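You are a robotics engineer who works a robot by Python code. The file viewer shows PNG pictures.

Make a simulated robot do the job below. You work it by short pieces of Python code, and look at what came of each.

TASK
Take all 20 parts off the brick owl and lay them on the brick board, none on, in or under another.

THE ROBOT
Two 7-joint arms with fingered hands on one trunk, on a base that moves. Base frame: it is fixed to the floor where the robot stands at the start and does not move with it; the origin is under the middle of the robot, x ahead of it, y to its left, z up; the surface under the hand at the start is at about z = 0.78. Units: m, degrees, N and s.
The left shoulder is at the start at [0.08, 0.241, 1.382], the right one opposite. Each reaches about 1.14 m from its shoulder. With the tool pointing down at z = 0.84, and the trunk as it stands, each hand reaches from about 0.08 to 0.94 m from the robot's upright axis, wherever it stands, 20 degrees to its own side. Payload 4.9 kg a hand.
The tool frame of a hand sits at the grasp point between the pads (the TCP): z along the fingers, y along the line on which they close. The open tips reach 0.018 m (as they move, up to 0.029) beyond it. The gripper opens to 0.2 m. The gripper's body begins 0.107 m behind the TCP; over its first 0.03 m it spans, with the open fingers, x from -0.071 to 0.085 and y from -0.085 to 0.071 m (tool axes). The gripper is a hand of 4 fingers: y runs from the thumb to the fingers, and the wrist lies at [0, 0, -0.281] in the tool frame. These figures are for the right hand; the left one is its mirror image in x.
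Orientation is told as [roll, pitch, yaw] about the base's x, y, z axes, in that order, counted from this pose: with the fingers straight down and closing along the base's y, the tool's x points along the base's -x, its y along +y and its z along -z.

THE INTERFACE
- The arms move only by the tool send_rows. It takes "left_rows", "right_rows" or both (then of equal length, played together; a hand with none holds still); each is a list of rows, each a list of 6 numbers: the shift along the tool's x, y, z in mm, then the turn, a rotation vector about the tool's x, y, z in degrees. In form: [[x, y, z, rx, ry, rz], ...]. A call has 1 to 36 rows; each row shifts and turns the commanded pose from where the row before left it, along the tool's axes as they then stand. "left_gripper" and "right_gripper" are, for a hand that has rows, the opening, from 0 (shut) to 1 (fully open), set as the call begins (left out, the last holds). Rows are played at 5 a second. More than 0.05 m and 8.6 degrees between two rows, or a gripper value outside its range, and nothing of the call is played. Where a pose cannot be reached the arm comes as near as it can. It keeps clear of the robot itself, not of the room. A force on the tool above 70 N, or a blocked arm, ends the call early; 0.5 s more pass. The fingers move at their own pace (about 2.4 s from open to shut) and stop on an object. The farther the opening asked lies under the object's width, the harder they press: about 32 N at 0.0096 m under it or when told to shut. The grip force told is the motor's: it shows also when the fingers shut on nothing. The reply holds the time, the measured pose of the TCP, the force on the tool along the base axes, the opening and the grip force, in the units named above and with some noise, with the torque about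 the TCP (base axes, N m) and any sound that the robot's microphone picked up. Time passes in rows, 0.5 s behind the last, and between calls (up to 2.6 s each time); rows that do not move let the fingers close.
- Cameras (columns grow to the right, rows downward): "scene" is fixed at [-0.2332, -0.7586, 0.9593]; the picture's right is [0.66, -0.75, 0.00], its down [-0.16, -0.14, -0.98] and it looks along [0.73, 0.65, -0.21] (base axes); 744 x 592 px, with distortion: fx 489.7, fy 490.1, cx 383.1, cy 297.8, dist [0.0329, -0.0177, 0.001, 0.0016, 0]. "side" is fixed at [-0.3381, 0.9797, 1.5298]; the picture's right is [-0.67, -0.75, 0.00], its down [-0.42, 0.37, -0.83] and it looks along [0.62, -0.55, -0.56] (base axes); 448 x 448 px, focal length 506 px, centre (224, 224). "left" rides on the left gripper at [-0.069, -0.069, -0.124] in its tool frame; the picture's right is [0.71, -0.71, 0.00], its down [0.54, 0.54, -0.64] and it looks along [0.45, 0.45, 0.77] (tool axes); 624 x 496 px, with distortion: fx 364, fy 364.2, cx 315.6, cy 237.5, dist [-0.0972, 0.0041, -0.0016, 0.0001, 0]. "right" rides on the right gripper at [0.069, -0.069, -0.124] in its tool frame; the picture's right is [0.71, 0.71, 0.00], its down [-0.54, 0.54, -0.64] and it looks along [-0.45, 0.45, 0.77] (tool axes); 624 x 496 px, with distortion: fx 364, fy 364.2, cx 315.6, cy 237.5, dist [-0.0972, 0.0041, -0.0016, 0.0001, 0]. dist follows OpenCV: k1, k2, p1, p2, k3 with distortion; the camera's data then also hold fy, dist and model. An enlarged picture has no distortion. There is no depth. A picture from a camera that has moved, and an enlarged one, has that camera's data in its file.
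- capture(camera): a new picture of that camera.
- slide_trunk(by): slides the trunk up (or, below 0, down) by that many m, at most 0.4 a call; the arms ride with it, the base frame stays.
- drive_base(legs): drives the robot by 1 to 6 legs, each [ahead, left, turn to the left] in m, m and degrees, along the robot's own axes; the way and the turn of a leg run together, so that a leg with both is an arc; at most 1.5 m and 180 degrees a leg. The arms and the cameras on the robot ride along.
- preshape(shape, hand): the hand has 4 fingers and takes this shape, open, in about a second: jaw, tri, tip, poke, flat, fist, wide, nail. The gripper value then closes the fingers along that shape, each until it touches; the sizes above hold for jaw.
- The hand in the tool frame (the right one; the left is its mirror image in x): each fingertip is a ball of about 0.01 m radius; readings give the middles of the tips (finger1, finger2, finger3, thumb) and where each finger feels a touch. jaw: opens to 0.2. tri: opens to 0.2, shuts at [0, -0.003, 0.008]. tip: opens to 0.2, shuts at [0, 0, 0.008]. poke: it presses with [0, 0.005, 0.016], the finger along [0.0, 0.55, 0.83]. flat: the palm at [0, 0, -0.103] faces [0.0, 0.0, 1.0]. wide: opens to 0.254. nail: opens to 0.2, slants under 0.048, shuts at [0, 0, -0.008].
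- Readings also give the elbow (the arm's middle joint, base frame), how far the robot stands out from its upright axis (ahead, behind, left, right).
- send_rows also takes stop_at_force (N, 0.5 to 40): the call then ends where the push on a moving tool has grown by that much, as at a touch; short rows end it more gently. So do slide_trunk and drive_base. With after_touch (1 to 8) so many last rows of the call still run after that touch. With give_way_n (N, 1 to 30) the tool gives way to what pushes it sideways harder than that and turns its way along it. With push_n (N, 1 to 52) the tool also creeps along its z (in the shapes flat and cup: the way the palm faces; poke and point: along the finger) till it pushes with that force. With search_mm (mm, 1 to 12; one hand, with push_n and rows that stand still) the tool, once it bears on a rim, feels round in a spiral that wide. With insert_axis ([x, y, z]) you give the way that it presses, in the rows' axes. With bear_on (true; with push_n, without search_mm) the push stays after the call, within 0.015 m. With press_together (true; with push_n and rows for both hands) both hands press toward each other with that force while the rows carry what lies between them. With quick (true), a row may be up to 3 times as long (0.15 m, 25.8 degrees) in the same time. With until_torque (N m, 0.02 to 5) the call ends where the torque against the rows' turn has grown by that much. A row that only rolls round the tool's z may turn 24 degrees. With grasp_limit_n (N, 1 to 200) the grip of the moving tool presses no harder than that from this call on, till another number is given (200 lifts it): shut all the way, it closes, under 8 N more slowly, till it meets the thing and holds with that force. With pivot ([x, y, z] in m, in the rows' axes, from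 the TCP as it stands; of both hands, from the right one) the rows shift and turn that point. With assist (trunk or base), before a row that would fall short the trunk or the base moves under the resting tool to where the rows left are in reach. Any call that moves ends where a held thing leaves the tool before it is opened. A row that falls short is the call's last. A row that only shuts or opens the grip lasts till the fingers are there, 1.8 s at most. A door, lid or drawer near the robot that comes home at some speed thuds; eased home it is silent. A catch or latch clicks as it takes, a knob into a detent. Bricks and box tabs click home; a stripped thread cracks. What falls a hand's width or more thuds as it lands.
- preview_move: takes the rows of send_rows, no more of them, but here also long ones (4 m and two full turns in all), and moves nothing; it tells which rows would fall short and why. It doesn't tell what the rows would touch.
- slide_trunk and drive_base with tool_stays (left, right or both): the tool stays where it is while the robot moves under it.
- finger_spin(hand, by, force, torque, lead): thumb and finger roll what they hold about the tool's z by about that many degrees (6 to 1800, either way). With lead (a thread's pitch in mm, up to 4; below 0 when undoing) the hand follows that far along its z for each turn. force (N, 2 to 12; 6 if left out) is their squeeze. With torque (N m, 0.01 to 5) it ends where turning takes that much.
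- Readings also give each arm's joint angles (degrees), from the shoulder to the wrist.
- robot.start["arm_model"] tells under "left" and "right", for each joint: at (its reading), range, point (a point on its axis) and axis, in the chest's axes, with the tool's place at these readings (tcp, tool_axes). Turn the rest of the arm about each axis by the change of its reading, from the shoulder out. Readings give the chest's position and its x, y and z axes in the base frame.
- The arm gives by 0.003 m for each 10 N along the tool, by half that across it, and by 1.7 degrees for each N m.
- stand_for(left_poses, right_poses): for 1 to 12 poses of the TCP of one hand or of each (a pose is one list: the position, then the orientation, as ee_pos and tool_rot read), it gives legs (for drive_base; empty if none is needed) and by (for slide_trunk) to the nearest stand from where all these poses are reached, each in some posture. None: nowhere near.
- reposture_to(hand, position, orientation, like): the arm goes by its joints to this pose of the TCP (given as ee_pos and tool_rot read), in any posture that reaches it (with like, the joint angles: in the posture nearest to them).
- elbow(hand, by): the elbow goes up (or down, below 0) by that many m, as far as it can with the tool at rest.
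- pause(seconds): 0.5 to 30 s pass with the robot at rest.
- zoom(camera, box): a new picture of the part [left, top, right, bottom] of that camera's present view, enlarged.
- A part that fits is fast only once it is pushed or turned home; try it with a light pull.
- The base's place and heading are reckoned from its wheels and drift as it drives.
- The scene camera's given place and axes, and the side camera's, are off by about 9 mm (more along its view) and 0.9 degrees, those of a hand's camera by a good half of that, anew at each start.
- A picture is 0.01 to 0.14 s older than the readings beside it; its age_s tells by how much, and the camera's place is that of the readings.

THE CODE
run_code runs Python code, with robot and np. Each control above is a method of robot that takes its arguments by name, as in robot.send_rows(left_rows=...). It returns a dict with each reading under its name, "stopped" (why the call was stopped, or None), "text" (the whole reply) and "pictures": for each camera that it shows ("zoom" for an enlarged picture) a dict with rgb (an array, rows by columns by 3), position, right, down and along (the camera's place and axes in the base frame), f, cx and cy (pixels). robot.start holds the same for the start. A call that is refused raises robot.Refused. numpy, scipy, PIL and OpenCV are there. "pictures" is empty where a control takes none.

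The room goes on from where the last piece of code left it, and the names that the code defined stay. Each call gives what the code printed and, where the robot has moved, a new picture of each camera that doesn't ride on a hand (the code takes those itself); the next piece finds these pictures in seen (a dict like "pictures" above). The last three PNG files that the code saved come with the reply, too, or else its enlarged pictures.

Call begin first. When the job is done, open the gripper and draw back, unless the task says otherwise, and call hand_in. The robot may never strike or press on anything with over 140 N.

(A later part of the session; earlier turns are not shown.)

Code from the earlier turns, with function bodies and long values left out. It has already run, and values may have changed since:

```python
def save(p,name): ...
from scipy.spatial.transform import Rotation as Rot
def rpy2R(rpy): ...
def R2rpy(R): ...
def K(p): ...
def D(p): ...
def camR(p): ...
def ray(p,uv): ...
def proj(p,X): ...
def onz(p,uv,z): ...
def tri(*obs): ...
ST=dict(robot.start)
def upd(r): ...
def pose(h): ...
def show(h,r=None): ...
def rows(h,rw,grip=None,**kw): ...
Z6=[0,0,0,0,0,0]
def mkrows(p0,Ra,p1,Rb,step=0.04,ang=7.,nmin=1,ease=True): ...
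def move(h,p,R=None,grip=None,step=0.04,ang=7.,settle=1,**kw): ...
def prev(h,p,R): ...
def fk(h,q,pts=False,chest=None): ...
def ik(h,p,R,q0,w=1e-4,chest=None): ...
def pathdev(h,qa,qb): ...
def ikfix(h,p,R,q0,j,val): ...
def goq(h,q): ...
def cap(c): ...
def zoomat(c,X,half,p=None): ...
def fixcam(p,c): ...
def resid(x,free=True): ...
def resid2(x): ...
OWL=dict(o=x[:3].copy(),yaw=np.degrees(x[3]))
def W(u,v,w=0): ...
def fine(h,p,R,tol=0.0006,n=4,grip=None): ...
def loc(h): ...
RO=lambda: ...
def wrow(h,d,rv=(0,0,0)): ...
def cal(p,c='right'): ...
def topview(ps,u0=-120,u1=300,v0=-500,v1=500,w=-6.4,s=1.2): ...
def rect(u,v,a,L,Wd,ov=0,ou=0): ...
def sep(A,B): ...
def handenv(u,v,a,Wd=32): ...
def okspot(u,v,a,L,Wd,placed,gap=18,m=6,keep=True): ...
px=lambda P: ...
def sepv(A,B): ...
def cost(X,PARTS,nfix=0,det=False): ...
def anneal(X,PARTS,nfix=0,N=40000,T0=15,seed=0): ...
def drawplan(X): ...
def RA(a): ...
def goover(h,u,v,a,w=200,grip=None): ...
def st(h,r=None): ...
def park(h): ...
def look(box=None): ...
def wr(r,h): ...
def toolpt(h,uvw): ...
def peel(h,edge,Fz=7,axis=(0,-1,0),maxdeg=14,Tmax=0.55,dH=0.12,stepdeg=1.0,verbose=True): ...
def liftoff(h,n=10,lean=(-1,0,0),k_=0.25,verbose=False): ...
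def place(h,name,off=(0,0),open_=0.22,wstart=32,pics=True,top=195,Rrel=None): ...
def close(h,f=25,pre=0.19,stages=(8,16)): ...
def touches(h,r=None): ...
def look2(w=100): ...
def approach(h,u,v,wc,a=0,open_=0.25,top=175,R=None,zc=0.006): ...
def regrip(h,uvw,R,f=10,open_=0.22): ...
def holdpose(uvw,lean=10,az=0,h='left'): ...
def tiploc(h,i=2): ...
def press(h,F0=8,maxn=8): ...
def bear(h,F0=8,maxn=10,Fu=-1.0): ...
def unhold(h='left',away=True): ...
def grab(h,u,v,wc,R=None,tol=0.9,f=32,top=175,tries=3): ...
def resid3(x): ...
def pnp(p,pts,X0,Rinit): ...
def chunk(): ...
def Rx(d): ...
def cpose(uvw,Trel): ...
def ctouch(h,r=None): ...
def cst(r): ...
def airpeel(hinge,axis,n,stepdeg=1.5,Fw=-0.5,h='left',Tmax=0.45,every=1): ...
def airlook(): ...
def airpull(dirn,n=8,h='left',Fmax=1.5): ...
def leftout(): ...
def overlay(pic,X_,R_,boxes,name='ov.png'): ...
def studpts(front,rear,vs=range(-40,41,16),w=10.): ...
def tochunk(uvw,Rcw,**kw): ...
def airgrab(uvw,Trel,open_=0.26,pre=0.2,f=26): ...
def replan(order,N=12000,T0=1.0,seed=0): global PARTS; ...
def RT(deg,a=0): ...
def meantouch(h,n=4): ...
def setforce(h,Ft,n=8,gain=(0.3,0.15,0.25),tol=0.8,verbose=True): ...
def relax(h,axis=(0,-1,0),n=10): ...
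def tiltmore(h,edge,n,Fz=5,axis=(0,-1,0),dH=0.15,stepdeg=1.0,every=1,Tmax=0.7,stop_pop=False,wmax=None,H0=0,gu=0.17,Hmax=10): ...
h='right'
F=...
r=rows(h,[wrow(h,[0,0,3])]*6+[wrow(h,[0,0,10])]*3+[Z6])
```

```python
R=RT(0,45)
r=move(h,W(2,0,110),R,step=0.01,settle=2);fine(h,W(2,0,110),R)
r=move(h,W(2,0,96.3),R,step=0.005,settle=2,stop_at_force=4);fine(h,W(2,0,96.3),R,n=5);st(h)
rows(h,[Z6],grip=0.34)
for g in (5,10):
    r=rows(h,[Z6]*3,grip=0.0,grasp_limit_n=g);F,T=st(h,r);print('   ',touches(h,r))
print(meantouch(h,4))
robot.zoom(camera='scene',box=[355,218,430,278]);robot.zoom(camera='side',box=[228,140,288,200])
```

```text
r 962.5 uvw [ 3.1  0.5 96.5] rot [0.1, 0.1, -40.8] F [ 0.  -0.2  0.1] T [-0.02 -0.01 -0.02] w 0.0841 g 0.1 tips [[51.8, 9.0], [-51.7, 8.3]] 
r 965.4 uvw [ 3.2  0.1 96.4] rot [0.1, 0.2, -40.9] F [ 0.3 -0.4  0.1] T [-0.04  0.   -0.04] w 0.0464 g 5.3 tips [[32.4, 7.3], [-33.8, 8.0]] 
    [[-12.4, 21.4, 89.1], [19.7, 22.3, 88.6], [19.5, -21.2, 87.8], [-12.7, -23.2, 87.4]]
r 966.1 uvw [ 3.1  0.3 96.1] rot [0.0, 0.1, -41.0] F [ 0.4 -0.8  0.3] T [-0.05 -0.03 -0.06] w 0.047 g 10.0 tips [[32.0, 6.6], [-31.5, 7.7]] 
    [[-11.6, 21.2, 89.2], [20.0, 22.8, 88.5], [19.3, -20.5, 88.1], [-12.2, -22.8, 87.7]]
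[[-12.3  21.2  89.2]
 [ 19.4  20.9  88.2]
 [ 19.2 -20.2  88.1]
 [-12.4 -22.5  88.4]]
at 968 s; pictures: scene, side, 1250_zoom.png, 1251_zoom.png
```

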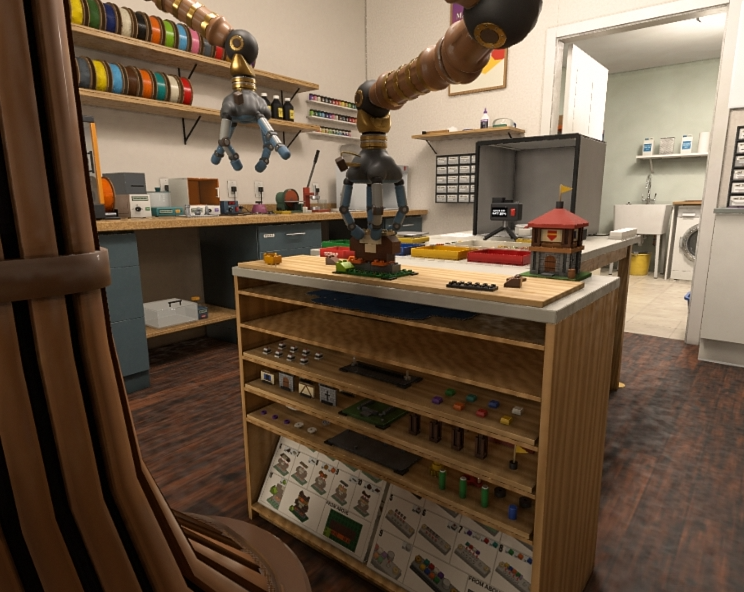

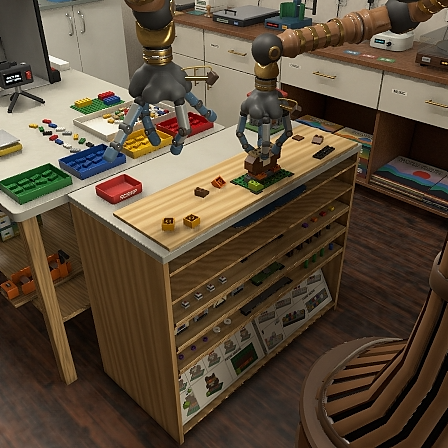

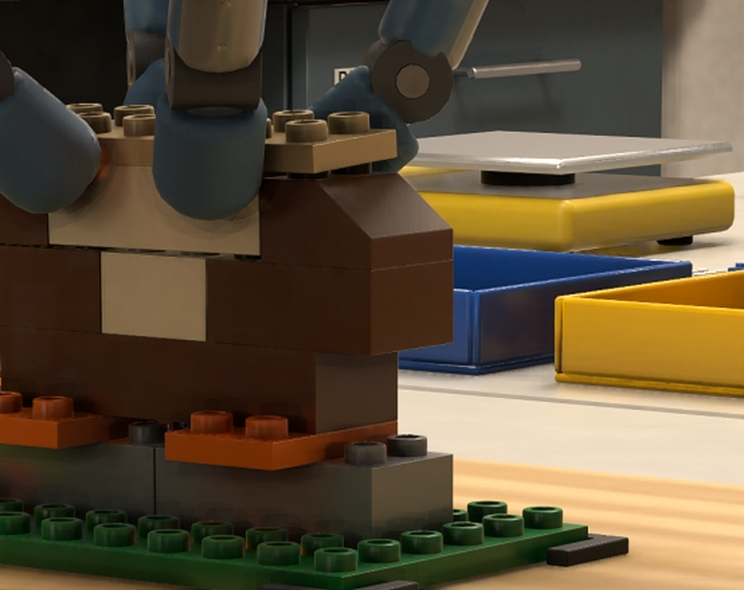

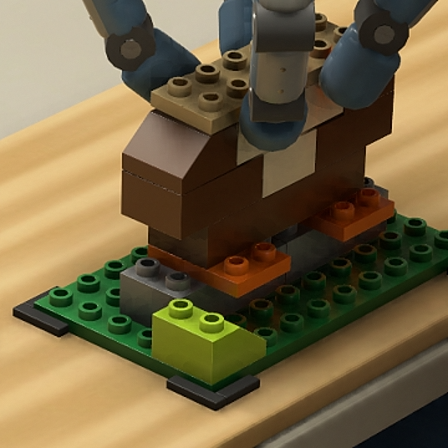

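```python
for g in (18,25,32):
    r=rows(h,[Z6]*2,grip=0.0,grasp_limit_n=g);F,T=st(h,r);print('   ',touches(h,r))
    if F[2]>5: break
setforce(h,np.array([-3.,0,7]),n=5)
print(tiltmore(h,(-12.4,0,84),6,Fz=7,dH=0.075,Hmax=11.5,H0=1.5,gu=0.25,Tmax=0.95))
robot.zoom(camera='scene',box=[355,218,430,278]);robot.zoom(camera='side',box=[228,140,288,200])
```

```text
r 968.2 uvw [ 3.2  0.4 96.2] rot [0.3, 0.2, -41.0] F [ 0.8 -0.7 -0.2] T [ 0.03 -0.04 -0.11] w 0.0453 g 18.2 tips [[30.9, 7.3], [-31.5, 7.7]] 
    [[-12.3, 20.7, 89.8], [19.8, 21.0, 88.9], [19.9, -19.6, 88.1], [-12.0, -22.0, 88.2]]
r 969.0 uvw [ 2.9 -0.  96.1] rot [0.1, 0.1, -41.2] F [-0.3 -1.  -0.2] T [-0.08  0.01 -0.16] w 0.0453 g 24.7 tips [[28.5, 6.3], [-29.9, 6.7]] 
    [[-12.3, 17.3, 90.3], [19.3, 17.5, 90.2], [19.0, -18.9, 89.6], [-11.9, -20.7, 88.8]]
r 969.9 uvw [ 3.1  0.1 96.4] rot [0.1, 0.1, -41.2] F [-0.4 -1.4 -0.2] T [-0.02 -0.05 -0.12] w 0.0456 g 32.3 tips [[28.5, 6.3], [-29.6, 6.8]] 
    [[-12.5, 16.1, 91.8], [20.2, 16.6, 90.6], [19.8, -17.4, 89.9], [-11.5, -20.6, 88.7]]
r 971.6 uvw [ 3.3 -2.  94.7] rot [0.3, 0.1, -41.0] F [-1.5 -2.5  1.7] T [-0.   -0.05 -0.06] w 0.0461 g 31.5 tips [[28.5, 6.3], [-30.8, 5.7]] 
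      [[-12.4, 14.9, 87.7], [19.8, 15.3, 89.2], [19.9, -21.3, 87.4], [-12.3, -23.5, 87.5]]
r 972.7 uvw [ 3.7 -2.3 94.3] rot [0.2, 0.2, -41.0] F [-2.9 -4.2  4. ] T [ 0.03  0.04 -0.11] w 0.0461 g 31.7 tips [[28.5, 6.3], [-30.8, 5.7]] 
      [[-11.7, 14.5, 88.3], [20.9, 14.6, 88.1], [19.4, -22.0, 87.0], [-12.3, -23.1, 88.2]]
r 973.8 uvw [ 3.6 -2.4 95.2] rot [0.3, 0.2, -41.0] F [-2.8 -2.7  4.2] T [ 0.05  0.01 -0.13] w 0.0461 g 31.8 tips [[28.5, 6.3], [-30.8, 5.7]] 
      [[-11.8, 14.2, 89.7], [19.2, 14.2, 88.2], [19.0, -20.9, 88.8], [-11.5, -24.0, 87.6]]
r 974.9 uvw [ 3.5 -2.3 95. ] rot [0.3, 0.3, -40.9] F [-3.9 -2.6  5.9] T [ 0.04  0.01 -0.13] w 0.0461 g 32.0 tips [[28.5, 6.3], [-30.8, 5.7]] 
      [[-12.7, 14.9, 89.1], [19.4, 14.5, 87.7], [19.1, -21.6, 87.7], [-12.1, -24.4, 87.5]]
r 976.0 uvw [ 3.5 -2.3 94.9] rot [0.3, 0.2, -40.9] F [-3.9 -2.8  6.7] T [-0.   -0.01 -0.14] w 0.046 g 32.2 tips [[28.5, 6.3], [-30.8, 5.7]] 
      [[-12.1, 13.7, 88.2], [18.8, 15.2, 87.9], [19.7, -21.3, 88.0], [-12.3, -23.7, 87.6]]
r 978.0 uvw [ 3.3 -2.4 95. ] rot [0.6, -0.1, -41.1] F [-0.7 -1.9  4.3] T [ 0.09  0.06 -0.08] w 0.046 g 31.5 tips [[28.5, 6.3], [-29.1, 6.1]] 
      [[-11.2, 15.2, 88.1], [19.5, 16.1, 89.0], [19.6, -20.8, 88.2], [-11.2, -22.4, 88.0]]
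r 979.1 uvw [ 2.2 -1.5 93.1] rot [1.7, -0.6, -41.3] F [-3.1 -0.8  6.4] T [ 0.04  0.26 -0.13] w 0.0463 g 31.9 tips [[28.0, 6.2], [-29.1, 6.1]] 
      [[-12.9, 15.9, 84.8], [19.2, 15.9, 88.1], [19.1, -20.3, 86.4], [-12.8, -22.5, 85.8]]
r 980.2 uvw [ 2.  -1.5 93.1] rot [2.0, -1.3, -40.9] F [-4.4 -0.6  6.7] T [ 0.02  0.34 -0.15] w 0.0463 g 31.9 tips [[28.1, 5.9], [-29.1, 6.1]] 
      [[-11.9, 16.3, 83.2], [18.2, 16.6, 87.8], [18.5, -20.0, 86.4], [-13.0, -21.6, 86.2]]
r 981.3 uvw [ 1.8 -1.4 93.2] rot [2.6, -1.7, -41.2] F [-3.7 -0.8  4.5] T [ 0.01  0.36 -0.08] w 0.0459 g 32.3 tips [[28.1, 6.4], [-29.1, 6.1]] 
      [[-11.7, 16.8, 83.6], [18.7, 16.4, 88.4], [19.5, -19.5, 87.5], [-12.5, -21.5, 86.3]]
r 982.4 uvw [ 2.9 -1.6 94.4] rot [3.4, -2.6, -41.2] F [-5.9 -0.5  7. ] T [ 0.12  0.44 -0.08] w 0.0466 g 32.4 tips [[28.1, 6.4], [-29.1, 6.1]] 
      [[-11.2, 16.1, 84.0], [19.7, 15.7, 90.0], [20.7, -20.1, 88.7], [-11.6, -22.1, 87.2]]
r 983.5 uvw [ 2.7 -1.6 94.5] rot [3.8, -3.1, -41.2] F [-6.3 -1.2  5.1] T [ 0.1   0.52 -0.16] w 0.0466 g 31.5 tips [[28.1, 6.4], [-29.1, 6.1]] 
      [[-10.8, 15.9, 82.7], [18.8, 16.1, 90.1], [20.2, -20.3, 88.9], [-11.5, -21.6, 87.2]]
end
at 983 s; pictures: scene, side, 1269_zoom.png, 1270_zoom.png
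```

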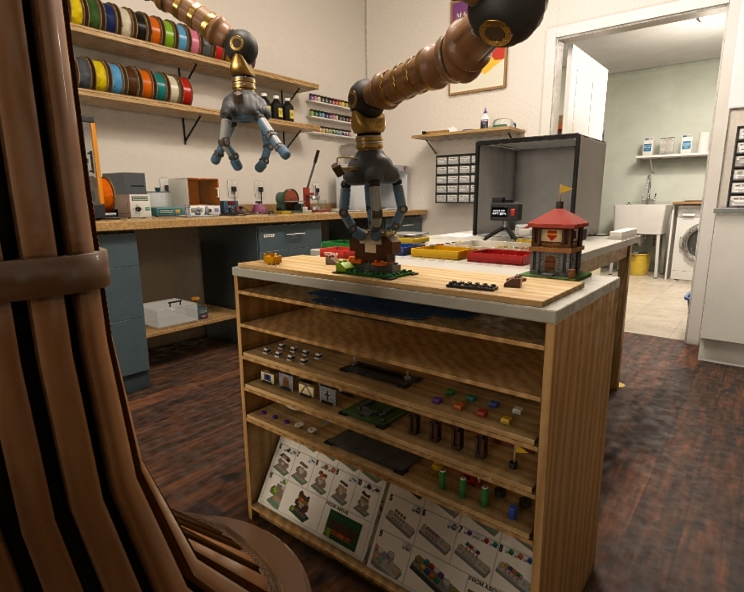

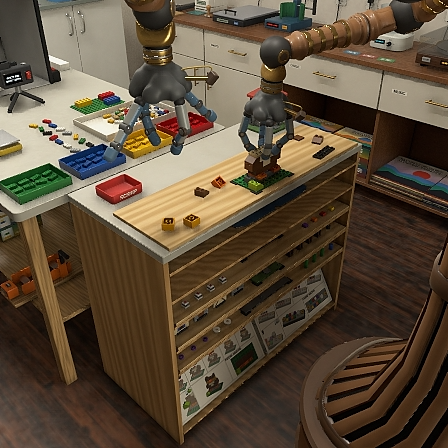

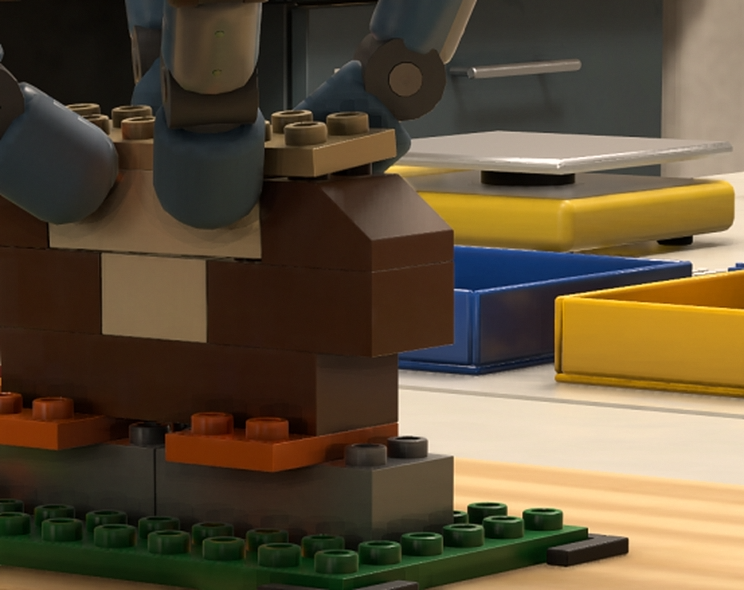

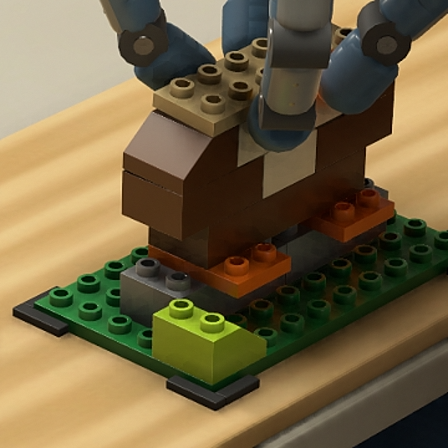

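```python
print(tiltmore(h,(-12.4,0,84),6,Fz=7,dH=0.07,Hmax=11.5,H0=2,gu=0.25,Tmax=0.95))
robot.zoom(camera='scene',box=[355,218,430,278]);robot.zoom(camera='side',box=[228,140,288,200])
```

```text
r 985.5 uvw [ 2.7 -1.7 94.4] rot [4.5, -3.9, -41.2] F [-8.2  0.2  6.9] T [ 0.11  0.58 -0.14] w 0.0466 g 32.4 tips [[28.1, 6.4], [-29.1, 6.1]] 
      [[-11.1, 16.8, 82.4], [19.9, 16.3, 90.6], [20.4, -20.4, 88.7], [-12.1, -22.3, 87.3]]
r 986.6 uvw [ 2.5 -1.5 94.4] rot [5.2, -4.4, -41.3] F [-8.  -1.3  7. ] T [ 0.04  0.63 -0.08] w 0.0465 g 31.9 tips [[28.1, 6.4], [-29.1, 6.1]] 
      [[-11.1, 16.9, 81.0], [19.4, 16.5, 90.9], [20.7, -20.1, 89.9], [-12.0, -22.9, 86.7]]
r 987.7 uvw [ 0.7 -1.9 94.4] rot [5.8, -5.0, -41.0] F [-10.3  -1.8   7.2] T [ 0.08  0.71 -0.15] w 0.0468 g 31.8 tips [[28.1, 6.4], [-29.1, 6.1]] 
      [[-13.3, 16.5, 80.3], [18.0, 15.7, 91.0], [18.6, -20.1, 90.3], [-13.0, -23.0, 86.7]]
r 988.8 uvw [ 0.5 -1.9 94.5] rot [6.6, -5.6, -41.2] F [-9.6 -1.6  5.2] T [ 0.13  0.77 -0.09] w 0.0467 g 31.6 tips [[28.1, 6.4], [-29.1, 6.1]] ['heard: pop']
      [[-13.4, 17.2, 80.1], [17.4, 15.5, 90.5], [18.3, -19.6, 89.2], [-13.0, -22.0, 86.2]]
r 989.9 uvw [ 0.3 -2.  94.6] rot [7.2, -6.0, -41.4] F [-10.8   0.1   4.8] T [ 0.13  0.83 -0.11] w 0.0467 g 31.8 tips [[28.1, 6.4], [-29.1, 6.1]] ['heard: pop']
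      [[-13.3, 16.4, 79.3], [17.0, 15.8, 91.5], [17.7, -19.5, 91.7], [-13.3, -23.5, 86.2]]
r 991.0 uvw [ 1.  -1.7 95. ] rot [8.0, -6.7, -41.2] F [-11.9   0.1   4.7] T [ 0.2   0.84 -0.06] w 0.0464 g 31.9 tips [[28.1, 6.4], [-29.1, 6.1]] 
      [[-11.6, 17.3, 79.7], [18.1, 16.6, 91.7], [17.9, -18.0, 91.5], [-12.1, -22.4, 86.1]]
end
at 991 s; pictures: scene, side, 1279_zoom.png, 1280_zoom.png
```

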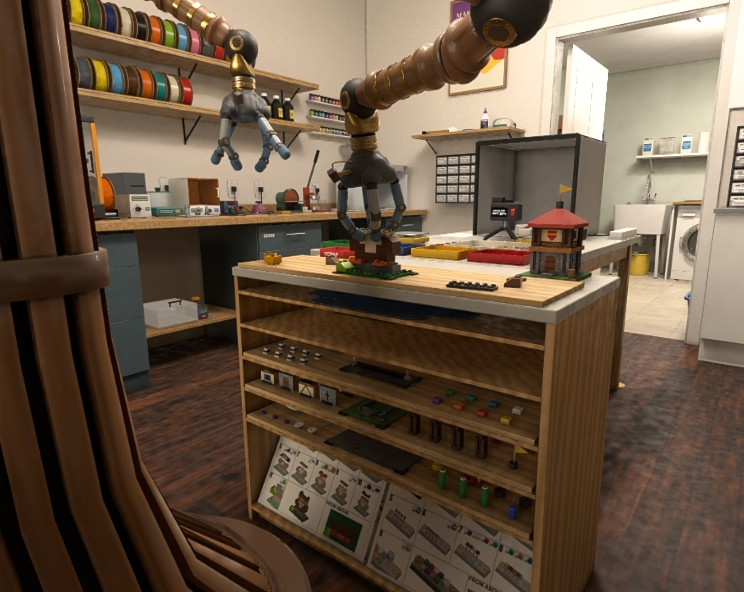

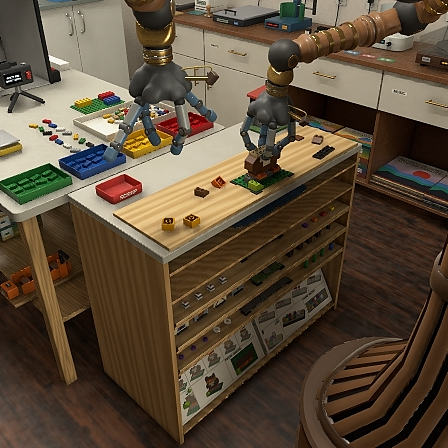

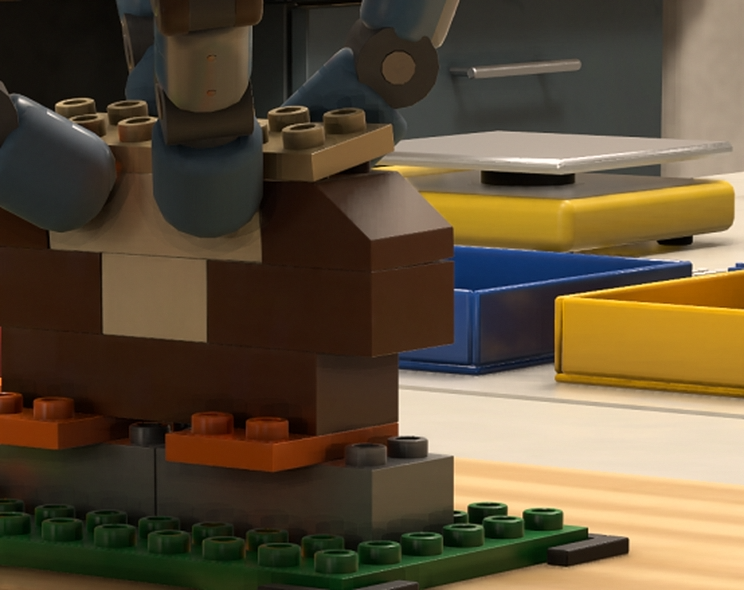

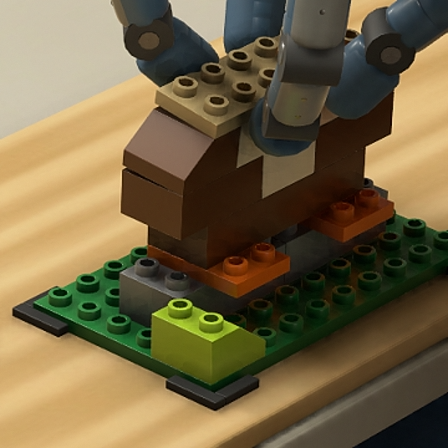

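```python
p=cap('left');print(proj(p,W(0,0,80)),p['along'])
robot.zoom(camera='side',box=[230,148,262,180])
robot.zoom(camera='scene',box=[378,222,410,248])
zoomat('right',W(0,0,80),150)
```

```text
[[ -43.5761 -134.7326]] [ 0.4215  0.4805 -0.769 ]
at 991 s; pictures: 1283_zoom.png, 1284_zoom.png, 1286_zoom.png
```

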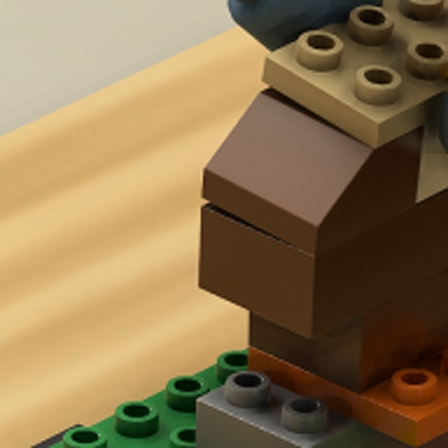

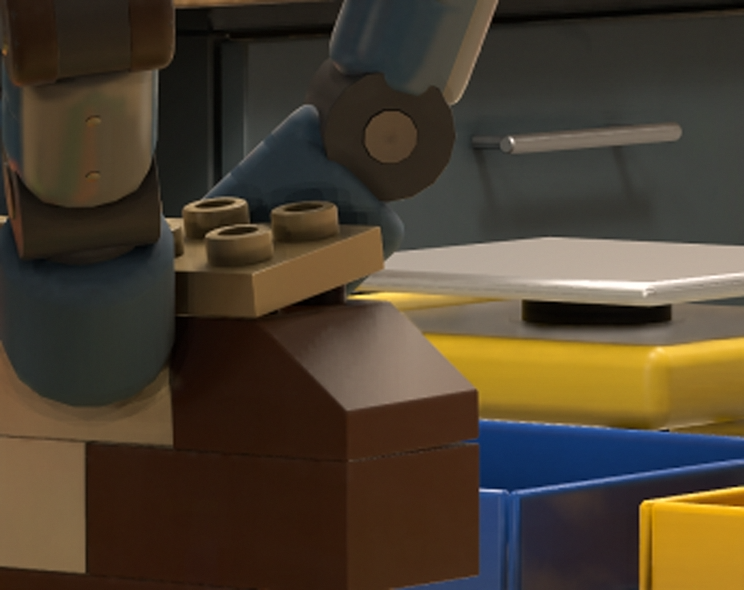

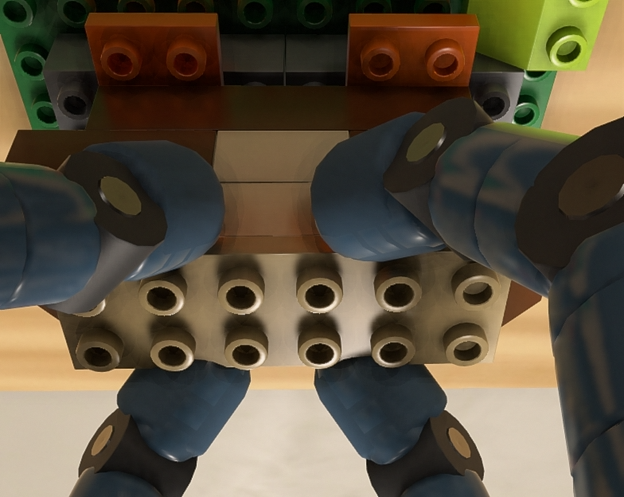

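```python
print(tiltmore(h,(-13.2,0,83.5),6,Fz=6,dH=0.06,Hmax=12.5,H0=2,gu=0.25,Tmax=1.0))
robot.zoom(camera='scene',box=[355,218,430,278]);robot.zoom(camera='side',box=[228,140,288,200])
```

```text
r 993.0 uvw [ 1.  -1.5 94.9] rot [8.4, -7.4, -41.2] F [-12.3  -1.4   6.7] T [ 0.12  0.91 -0.1 ] w 0.0462 g 32.2 tips [[28.1, 6.4], [-29.1, 6.1]] 
      [[-12.4, 16.0, 78.9], [18.3, 16.3, 92.2], [18.9, -18.5, 92.1], [-12.4, -22.2, 85.7]]
r 994.1 uvw [ 0.7 -1.7 95.1] rot [9.3, -8.0, -41.3] F [-12.9   1.3   5.3] T [ 0.19  0.94 -0.11] w 0.0463 g 31.7 tips [[28.1, 6.4], [-29.1, 6.1]] 
      [[-12.1, 16.7, 79.6], [18.3, 16.2, 93.0], [17.0, -18.2, 91.6], [-12.6, -22.1, 85.9]]
r 995.2 uvw [-0.1 -1.3 94.1] rot [9.9, -8.6, -41.4] F [-11.2   0.4   7. ] T [ 0.18  0.94 -0.07] w 0.0462 g 32.3 tips [[28.1, 6.4], [-29.1, 6.1]] ['heard: pop']
      [[-13.0, 17.5, 77.4], [16.9, 16.9, 93.2], [17.4, -18.8, 91.3], [-13.1, -21.3, 84.2]]
r 996.3 uvw [-0.4 -1.5 94.4] rot [10.6, -9.1, -41.8] F [-12.6   1.8   4.7] T [ 0.19  0.94 -0.05] w 0.0462 g 31.8 tips [[28.1, 6.4], [-29.1, 6.1]] 
      [[-12.9, 16.3, 77.3], [16.2, 15.8, 91.9], [17.3, -19.1, 92.2], [-12.7, -22.1, 85.0]]
r 997.4 uvw [-2.  -2.  93.6] rot [11.2, -10.0, -41.9] F [-14.8   0.7   7.3] T [ 0.19  0.99 -0.08] w 0.0462 g 32.3 tips [[28.1, 6.4], [-29.1, 6.1]] 
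      [[-13.9, 16.1, 76.1], [15.5, 15.7, 92.6], [14.6, -19.8, 92.0], [-15.2, -23.2, 84.1]]
r 998.5 uvw [-2.3 -2.1 94.1] rot [12.1, -10.7, -42.0] F [-14.2   0.4   7.5] T [ 0.2   0.85 -0.13] w 0.0462 g 32.0 tips [[28.1, 6.4], [-29.1, 6.1]] 
      [[-13.9, 15.1, 75.4], [15.5, 15.7, 93.5], [14.5, -19.7, 93.0], [-15.4, -23.3, 83.4]]
end
at 998 s; pictures: scene, side, 1294_zoom.png, 1295_zoom.png
```

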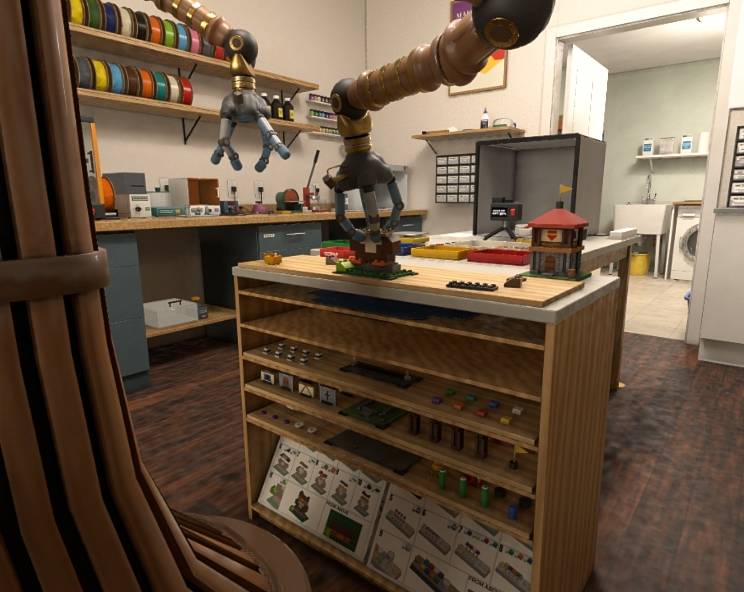

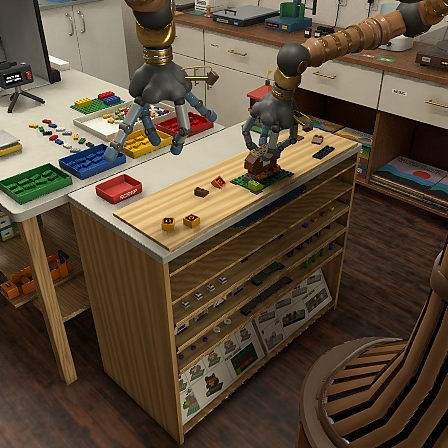

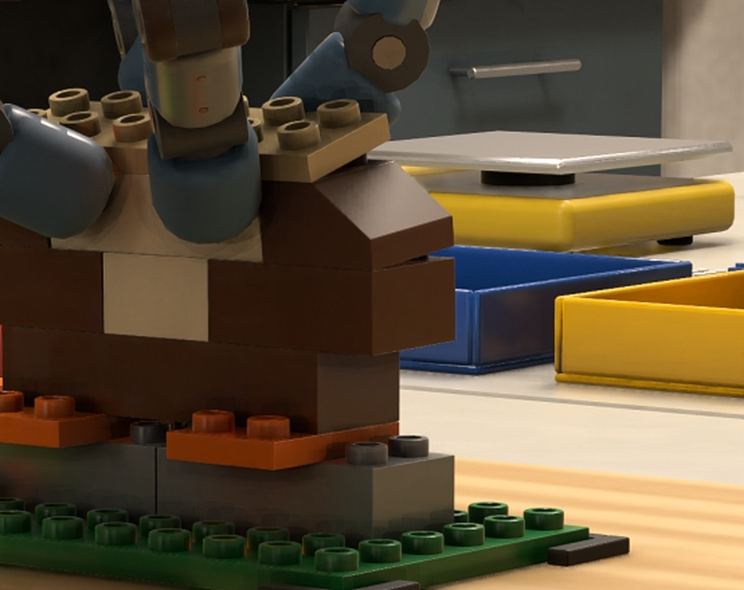

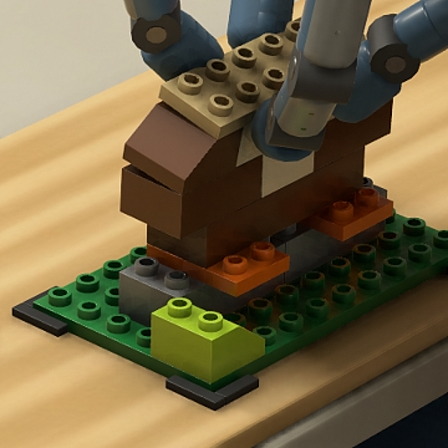

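```python
print(np.round(np.array(ST['left_fingertips'])*1000,1).tolist(), ST['left_grip_width'])
def tipl(h,i):
    p,R=pose(h);return (RO().apply(p+R@np.array(ST[h+'_fingertips'][i])-OWL['o'])*1000).round(1)
def sidepose(uvw,lean=10,h='left',i=0,a=0):
    sg=1 if h=='left' else -1
    R=Rot.from_rotvec(RO().inv().apply([sg,0,0])*np.radians(lean)).as_matrix()@RA(a)
    return W(*uvw)-R@np.array(ST[h+'_fingertips'][i]),R
p,R=sidepose((9,100,125));print(p,prev('left',p,R)[:300])
r=move('left',p,R,settle=2);st('left',r);print(tipl('left',0));st('right',r)
```

```text
[[-144.9, -0.4, -11.6], [0.2, 30.7, 7.6], [146.1, 0.3, -12.8], [-0.2, -32.2, 7.7]] 0.0441
[0.5891 0.2437 0.9357] every row is in reach
left fingertips at the last pose, as now bent (base frame): [[0.599, 0.098, 0.923], [0.62, 0.246, 0.928], [0.58, 0.384, 0.974], [0.557, 0.242, 0.928]]
l 1000.8 uvw [  9.6 244.6 139.1] rot [-0.2, 9.8, -86.3] F [-0.  -0.2  0. ] T [-0.   -0.03  0.01] w 0.0441 g 0.0 tips [[30.7, 7.6], [-32.2, 7.7]] 
[  9.   99.8 125.9]
r 1000.8 uvw [-2.4 -2.2 94. ] rot [12.2, -10.7, -42.0] F [-13.1   1.5   7. ] T [ 0.17  0.81 -0.09] w 0.0462 g 32.4 tips [[28.1, 6.4], [-29.1, 6.1]]
at 1001 s; pictures: scene, side
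```

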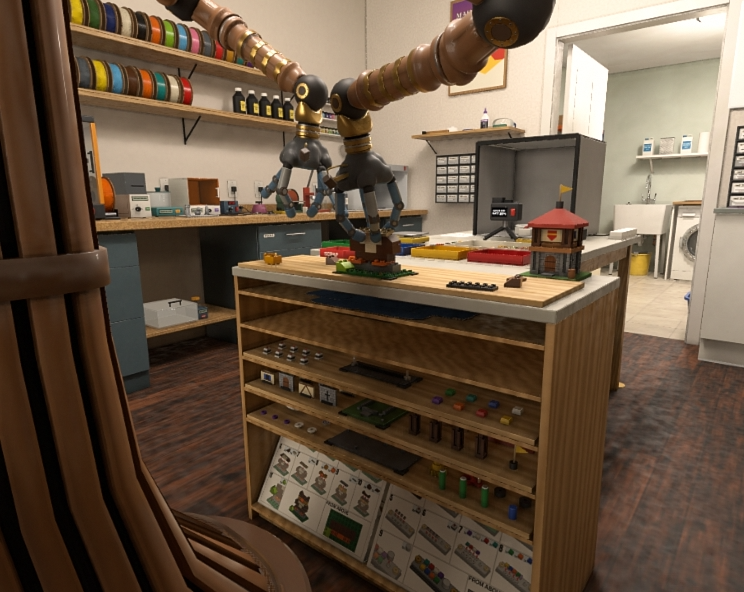

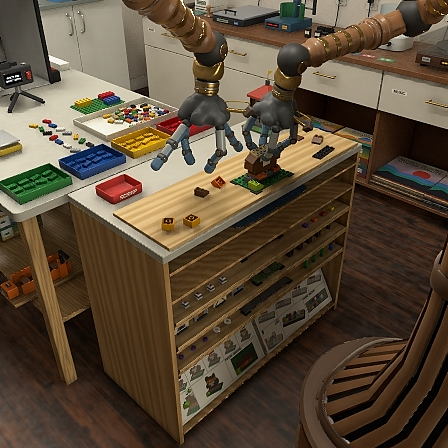

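```python
p,R=sidepose((8,65,100));r=move('left',p,R,step=0.008,settle=2,stop_at_force=3);st('left',r);print(tipl('left',0))
fine('left',p,R,tol=0.001,n=2);print(tipl('left',0))
robot.zoom(camera='side',box=[215,120,295,200])
r=rows('left',[wrow('left',[0,0,-1.5])]*14,stop_at_force=2.5);st('left',r);print(tipl('left',0),touches('left',r));st('right',r)
robot.zoom(camera='side',box=[215,120,295,200])
```

```text
l 1003.6 uvw [  8.7 210.6 113.4] rot [0.1, 10.1, -86.4] F [-0. -0. -0.] T [0.   0.01 0.  ] w 0.0441 g 0.1 tips [[30.7, 7.6], [-32.2, 7.7]] 
[ 7.7 65.9 99.4]
[ 7.7 65.9 99.4]
l 1006.1 uvw [  9.3 208.9 101.5] rot [0.1, 10.1, -86.4] F [-0.2  1.   1.1] T [-0.09 -0.01  0.  ] w 0.0441 g 0.1 tips [[30.7, 7.6], [-32.2, 7.7]] ['stopped in row 10 (left hand): the force on the tool changed by as much as was asked; the commanded pose now l']
[ 9.3 67.  86.6] [[15.0, 55.7, 83.2]]
r 1006.1 uvw [-1.6 -3.1 94.2] rot [11.7, -10.8, -43.2] F [-3.8 -1.9  1. ] T [ 0.03  0.28 -0.35] w 0.0458 g 32.3 tips [[24.0, 4.3], [-26.3, 4.7]] ['stopped in row 10 (left hand): the force on the tool changed by as much as was asked; the commanded pose now l']
at 1006 s; pictures: scene, side, 1301_zoom.png, 1303_zoom.png
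```

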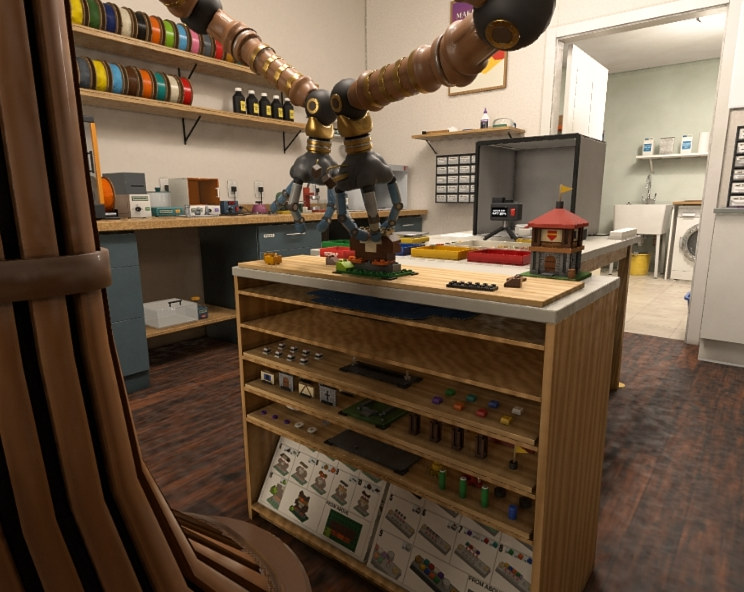

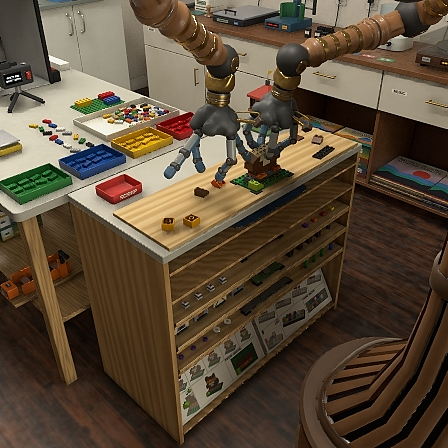

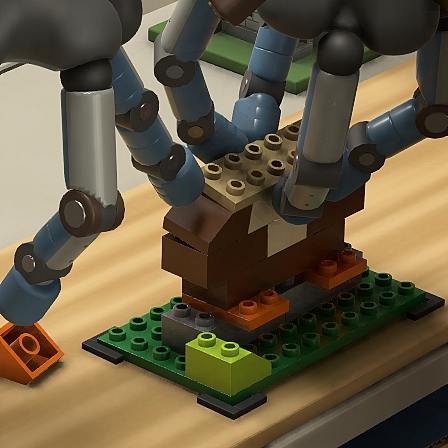

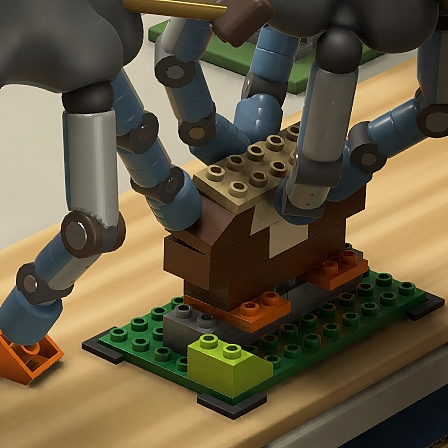

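```python
r=rows('right',[Z6,Z6]);st('right',r);print(touches('right',r));print(np.round(np.array(ST['right_fingertips'])*1000,1).tolist());st('left',r)
robot.zoom(camera='scene',box=[355,218,430,278]);robot.zoom(camera='side',box=[228,140,288,200]);zoomat('right',W(0,0,80),150)
```

```text
r 1007.0 uvw [-1.8 -3.1 94. ] rot [11.8, -10.8, -43.2] F [-4.5 -1.6  0.7] T [ 0.02  0.33 -0.34] w 0.0458 g 31.8 tips [[24.0, 4.3], [-26.3, 4.7]] 
[[-14.7, 6.3, 80.3], [15.0, 7.2, 94.3], [14.9, -12.6, 95.6], [-15.1, -22.0, 84.7]]
[[22.3, -9.6, 3.2], [-6.7, 24.0, 4.3], [-21.9, 10.4, 4.2], [0.3, -26.3, 4.7]]
l 1007.0 uvw [  8.5 209.5 101.8] rot [0.1, 9.9, -86.4] F [-0.2  0.9  0.7] T [-0.17  0.03 -0.03] w 0.0441 g 0.1 tips [[30.7, 7.6], [-32.2, 7.7]]
at 1007 s; pictures: scene, side, 1306_zoom.png, 1307_zoom.png, 1309_zoom.png
```

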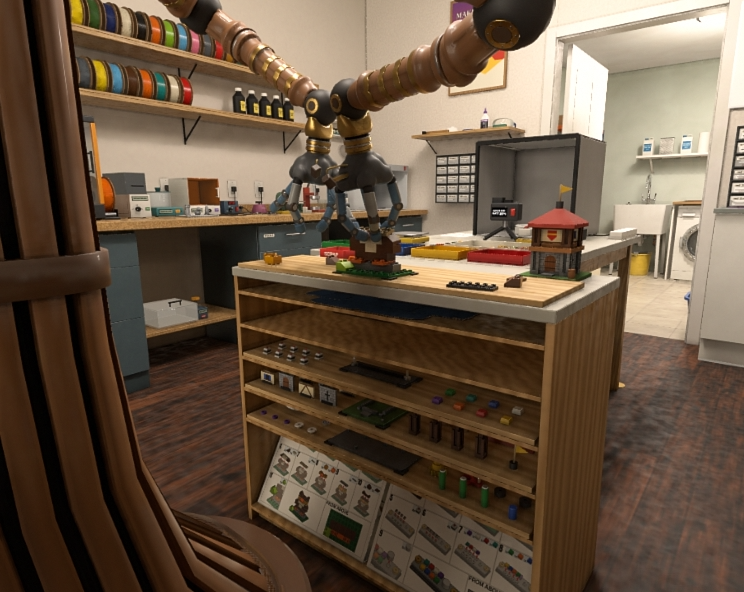

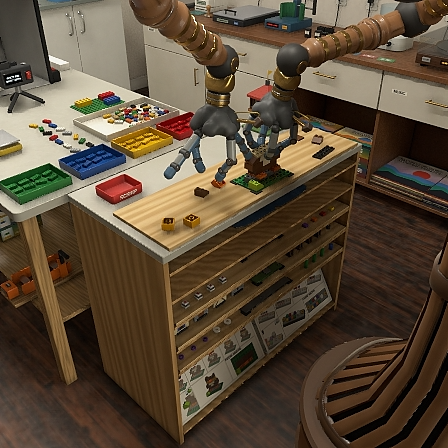

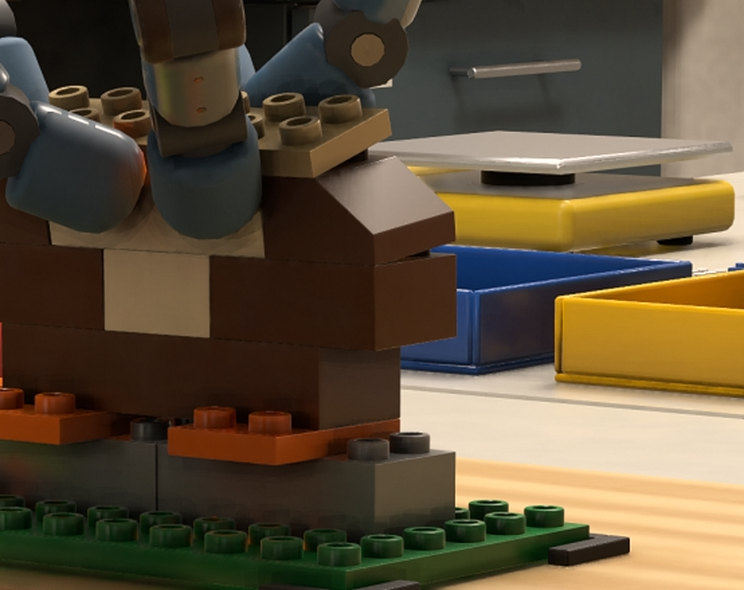

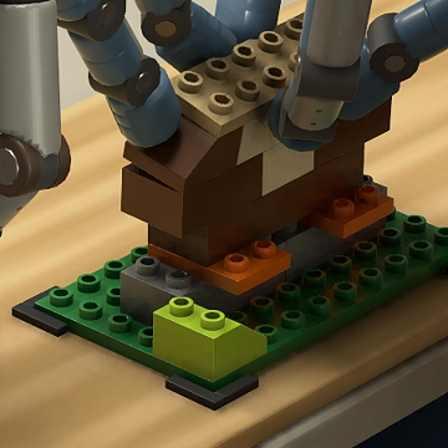

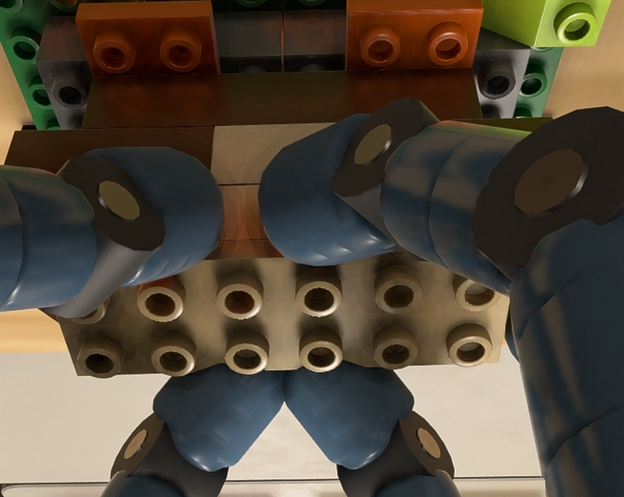

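```python
setforce('right',np.array([-3.,0,3]),n=4)
r=rows('left',[Z6,Z6]);F,T=wr(r,'left')
for k in range(12):
    d=[np.clip(F[0]*0.15,-.6,.6),np.clip((F[1]-0.25*F[2])*0.2,-1,1),-1.5]
    r=rows('left',[wrow('left',d),Z6,Z6]);F,T=st('left',r);print('    ',tipl('left',0),touches('left',r),wr(r,'right')[0].round(1))
    if F[2]>13 or r['stopped']: break
robot.zoom(camera='scene',box=[355,218,430,278]);robot.zoom(camera='side',box=[228,140,288,200])
```

```text
r 1009.0 uvw [-1.5 -4.1 94.4] rot [12.1, -10.9, -43.3] F [-4.4 -2.   1.2] T [ 0.1   0.28 -0.36] w 0.0457 g 32.3 tips [[24.0, 4.3], [-26.3, 4.7]] 
      [[-14.2, 5.5, 80.8], [14.6, 6.3, 95.2], [15.1, -11.2, 96.7], [-14.7, -22.7, 85.4]]
r 1010.1 uvw [-1.8 -4.1 94.2] rot [12.1, -10.9, -43.3] F [-3.9 -2.5  1.3] T [ 0.07  0.27 -0.38] w 0.0457 g 32.3 tips [[24.0, 4.3], [-26.3, 4.7]] 
      [[-14.6, 5.1, 80.4], [15.4, 6.3, 94.7], [15.7, -12.0, 95.8], [-14.4, -22.6, 85.0]]
r 1011.2 uvw [-1.8 -4.2 94.2] rot [12.1, -10.9, -43.3] F [-4.5 -0.6  1.2] T [ 0.1   0.27 -0.38] w 0.0457 g 31.7 tips [[24.0, 4.3], [-26.7, 4.2]] 
      [[-14.7, 5.2, 79.4], [15.9, 6.5, 95.2], [15.2, -11.8, 95.4], [-14.3, -22.3, 84.6]]
r 1012.3 uvw [-1.8 -4.2 93.6] rot [12.2, -10.9, -43.3] F [-2.4 -0.8  2.9] T [ 0.09  0.21 -0.36] w 0.0461 g 32.1 tips [[24.0, 4.3], [-26.7, 4.2]] 
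      [[-14.7, 5.3, 79.9], [14.3, 6.8, 95.2], [14.9, -10.8, 96.0], [-14.1, -22.7, 84.8]]
l 1014.3 uvw [  9.  210.2  99.5] rot [0.1, 9.9, -86.4] F [0.  0.7 0.5] T [-0.19 -0.01 -0.05] w 0.0441 g 0.1 tips [[30.7, 7.6], [-32.2, 7.7]] 
     [ 8.9 67.1 84.9] [[14.1, 57.1, 82.2]] [-2.  -1.   2.7]
l 1015.4 uvw [  8.8 210.4  99. ] rot [0.2, 9.8, -86.7] F [-0.5  2.   1.7] T [-0.18 -0.02 -0.07] w 0.0441 g 0.1 tips [[30.7, 7.6], [-32.2, 7.7]] 
     [ 7.6 65.2 85.7] [[13.2, 54.2, 84.4]] [-2.7 -1.5  2.9]
l 1016.5 uvw [  8.7 210.6  98. ] rot [0.1, 9.4, -86.5] F [-0.7  4.6  2.8] T [-0.34 -0.03 -0.13] w 0.0441 g 0.1 tips [[30.7, 7.6], [-32.2, 7.7]] 
     [ 7.5 57.8 92.1] [[10.1, 45.9, 90.2]] [-2.3 -1.8  2.8]
l 1017.6 uvw [  7.5 212.1  95.4] rot [0.1, 9.2, -86.3] F [-0.6  5.1  3.3] T [-0.48  0.   -0.02] w 0.0441 g 0.1 tips [[30.7, 7.6], [-32.2, 7.7]] 
     [ 7.3 58.3 90.8] [[8.6, 46.7, 89.4]] [-2.6 -2.2  2.4]
l 1018.7 uvw [  8.1 211.7  95. ] rot [0.1, 8.9, -86.4] F [-0.8  4.9  4.1] T [-0.65 -0.01 -0.06] w 0.0441 g 0.2 tips [[30.7, 7.6], [-32.2, 7.7]] 
     [ 7.6 57.2 92.6] [[10.7, 46.9, 88.5]] [-2.5 -1.8  2.9]
l 1019.8 uvw [  8.5 212.   95.2] rot [0.1, 8.6, -86.4] F [-0.5  4.2  5.3] T [-0.81 -0.03 -0.09] w 0.0441 g 0.1 tips [[30.7, 7.6], [-32.2, 7.7]] 
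     [ 7.9 57.5 93.6] [[10.3, 47.0, 91.1]] [-2.3 -1.6  2.9]
l 1020.9 uvw [  6.8 211.6  93.3] rot [0.1, 8.5, -86.4] F [0.1 3.3 5.5] T [-0.92  0.02 -0.04] w 0.0441 g 0.0 tips [[30.7, 7.6], [-32.2, 7.7]] 
     [ 6.3 57.1 91.9] [[10.8, 47.4, 88.9]] [-2.1 -1.6  2.6]
l 1022.0 uvw [  7.6 213.2  90.3] rot [0.1, 8.2, -86.4] F [-0.4  3.1  6.6] T [-1.09 -0.04  0.02] w 0.0441 g 0.0 tips [[30.7, 7.6], [-32.2, 7.7]] 
     [ 7.9 58.2 89.7] [[11.8, 47.9, 87.8]] [-1.6 -1.8  2.7]
l 1023.1 uvw [  7.2 212.9  90. ] rot [0.2, 8.2, -86.3] F [-0.   2.7  6.9] T [-1.11 -0.05 -0.01] w 0.0441 g 0.1 tips [[30.7, 7.6], [-32.2, 7.7]] 
     [ 7.1 58.8 89.2] [[11.5, 48.3, 86.4]] [-2.3 -1.6  2.4]
l 1024.2 uvw [  7.5 212.3  88.8] rot [0.2, 7.5, -86.4] F [-0.2  2.9  8.6] T [-1.39 -0.02 -0.09] w 0.0441 g 0.1 tips [[30.7, 7.6], [-32.2, 7.7]] 
     [ 7.1 58.2 89.9] [[11.6, 48.7, 87.0]] [-2.  -1.9  2.7]
l 1025.3 uvw [  8.  212.3  88.4] rot [0.2, 7.3, -86.5] F [-0.7  3.2  9.7] T [-1.48 -0.05 -0.09] w 0.0441 g 0.0 tips [[30.7, 7.6], [-32.2, 7.7]] 
     [ 7.3 58.3 90. ] [[11.9, 48.3, 87.4]] [-2.1 -1.6  2.7]
l 1026.4 uvw [  7.6 213.3  88.8] rot [0.3, 7.2, -86.5] F [-0.3  3.4 10.1] T [-1.69 -0.04 -0.08] w 0.0441 g 0.0 tips [[30.7, 7.6], [-32.2, 7.7]] 
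     [ 7.  59.2 90.7] [[11.8, 48.6, 88.2]] [-2.  -1.7  2.8]
at 1026 s; pictures: scene, side, 1329_zoom.png, 1330_zoom.png
```

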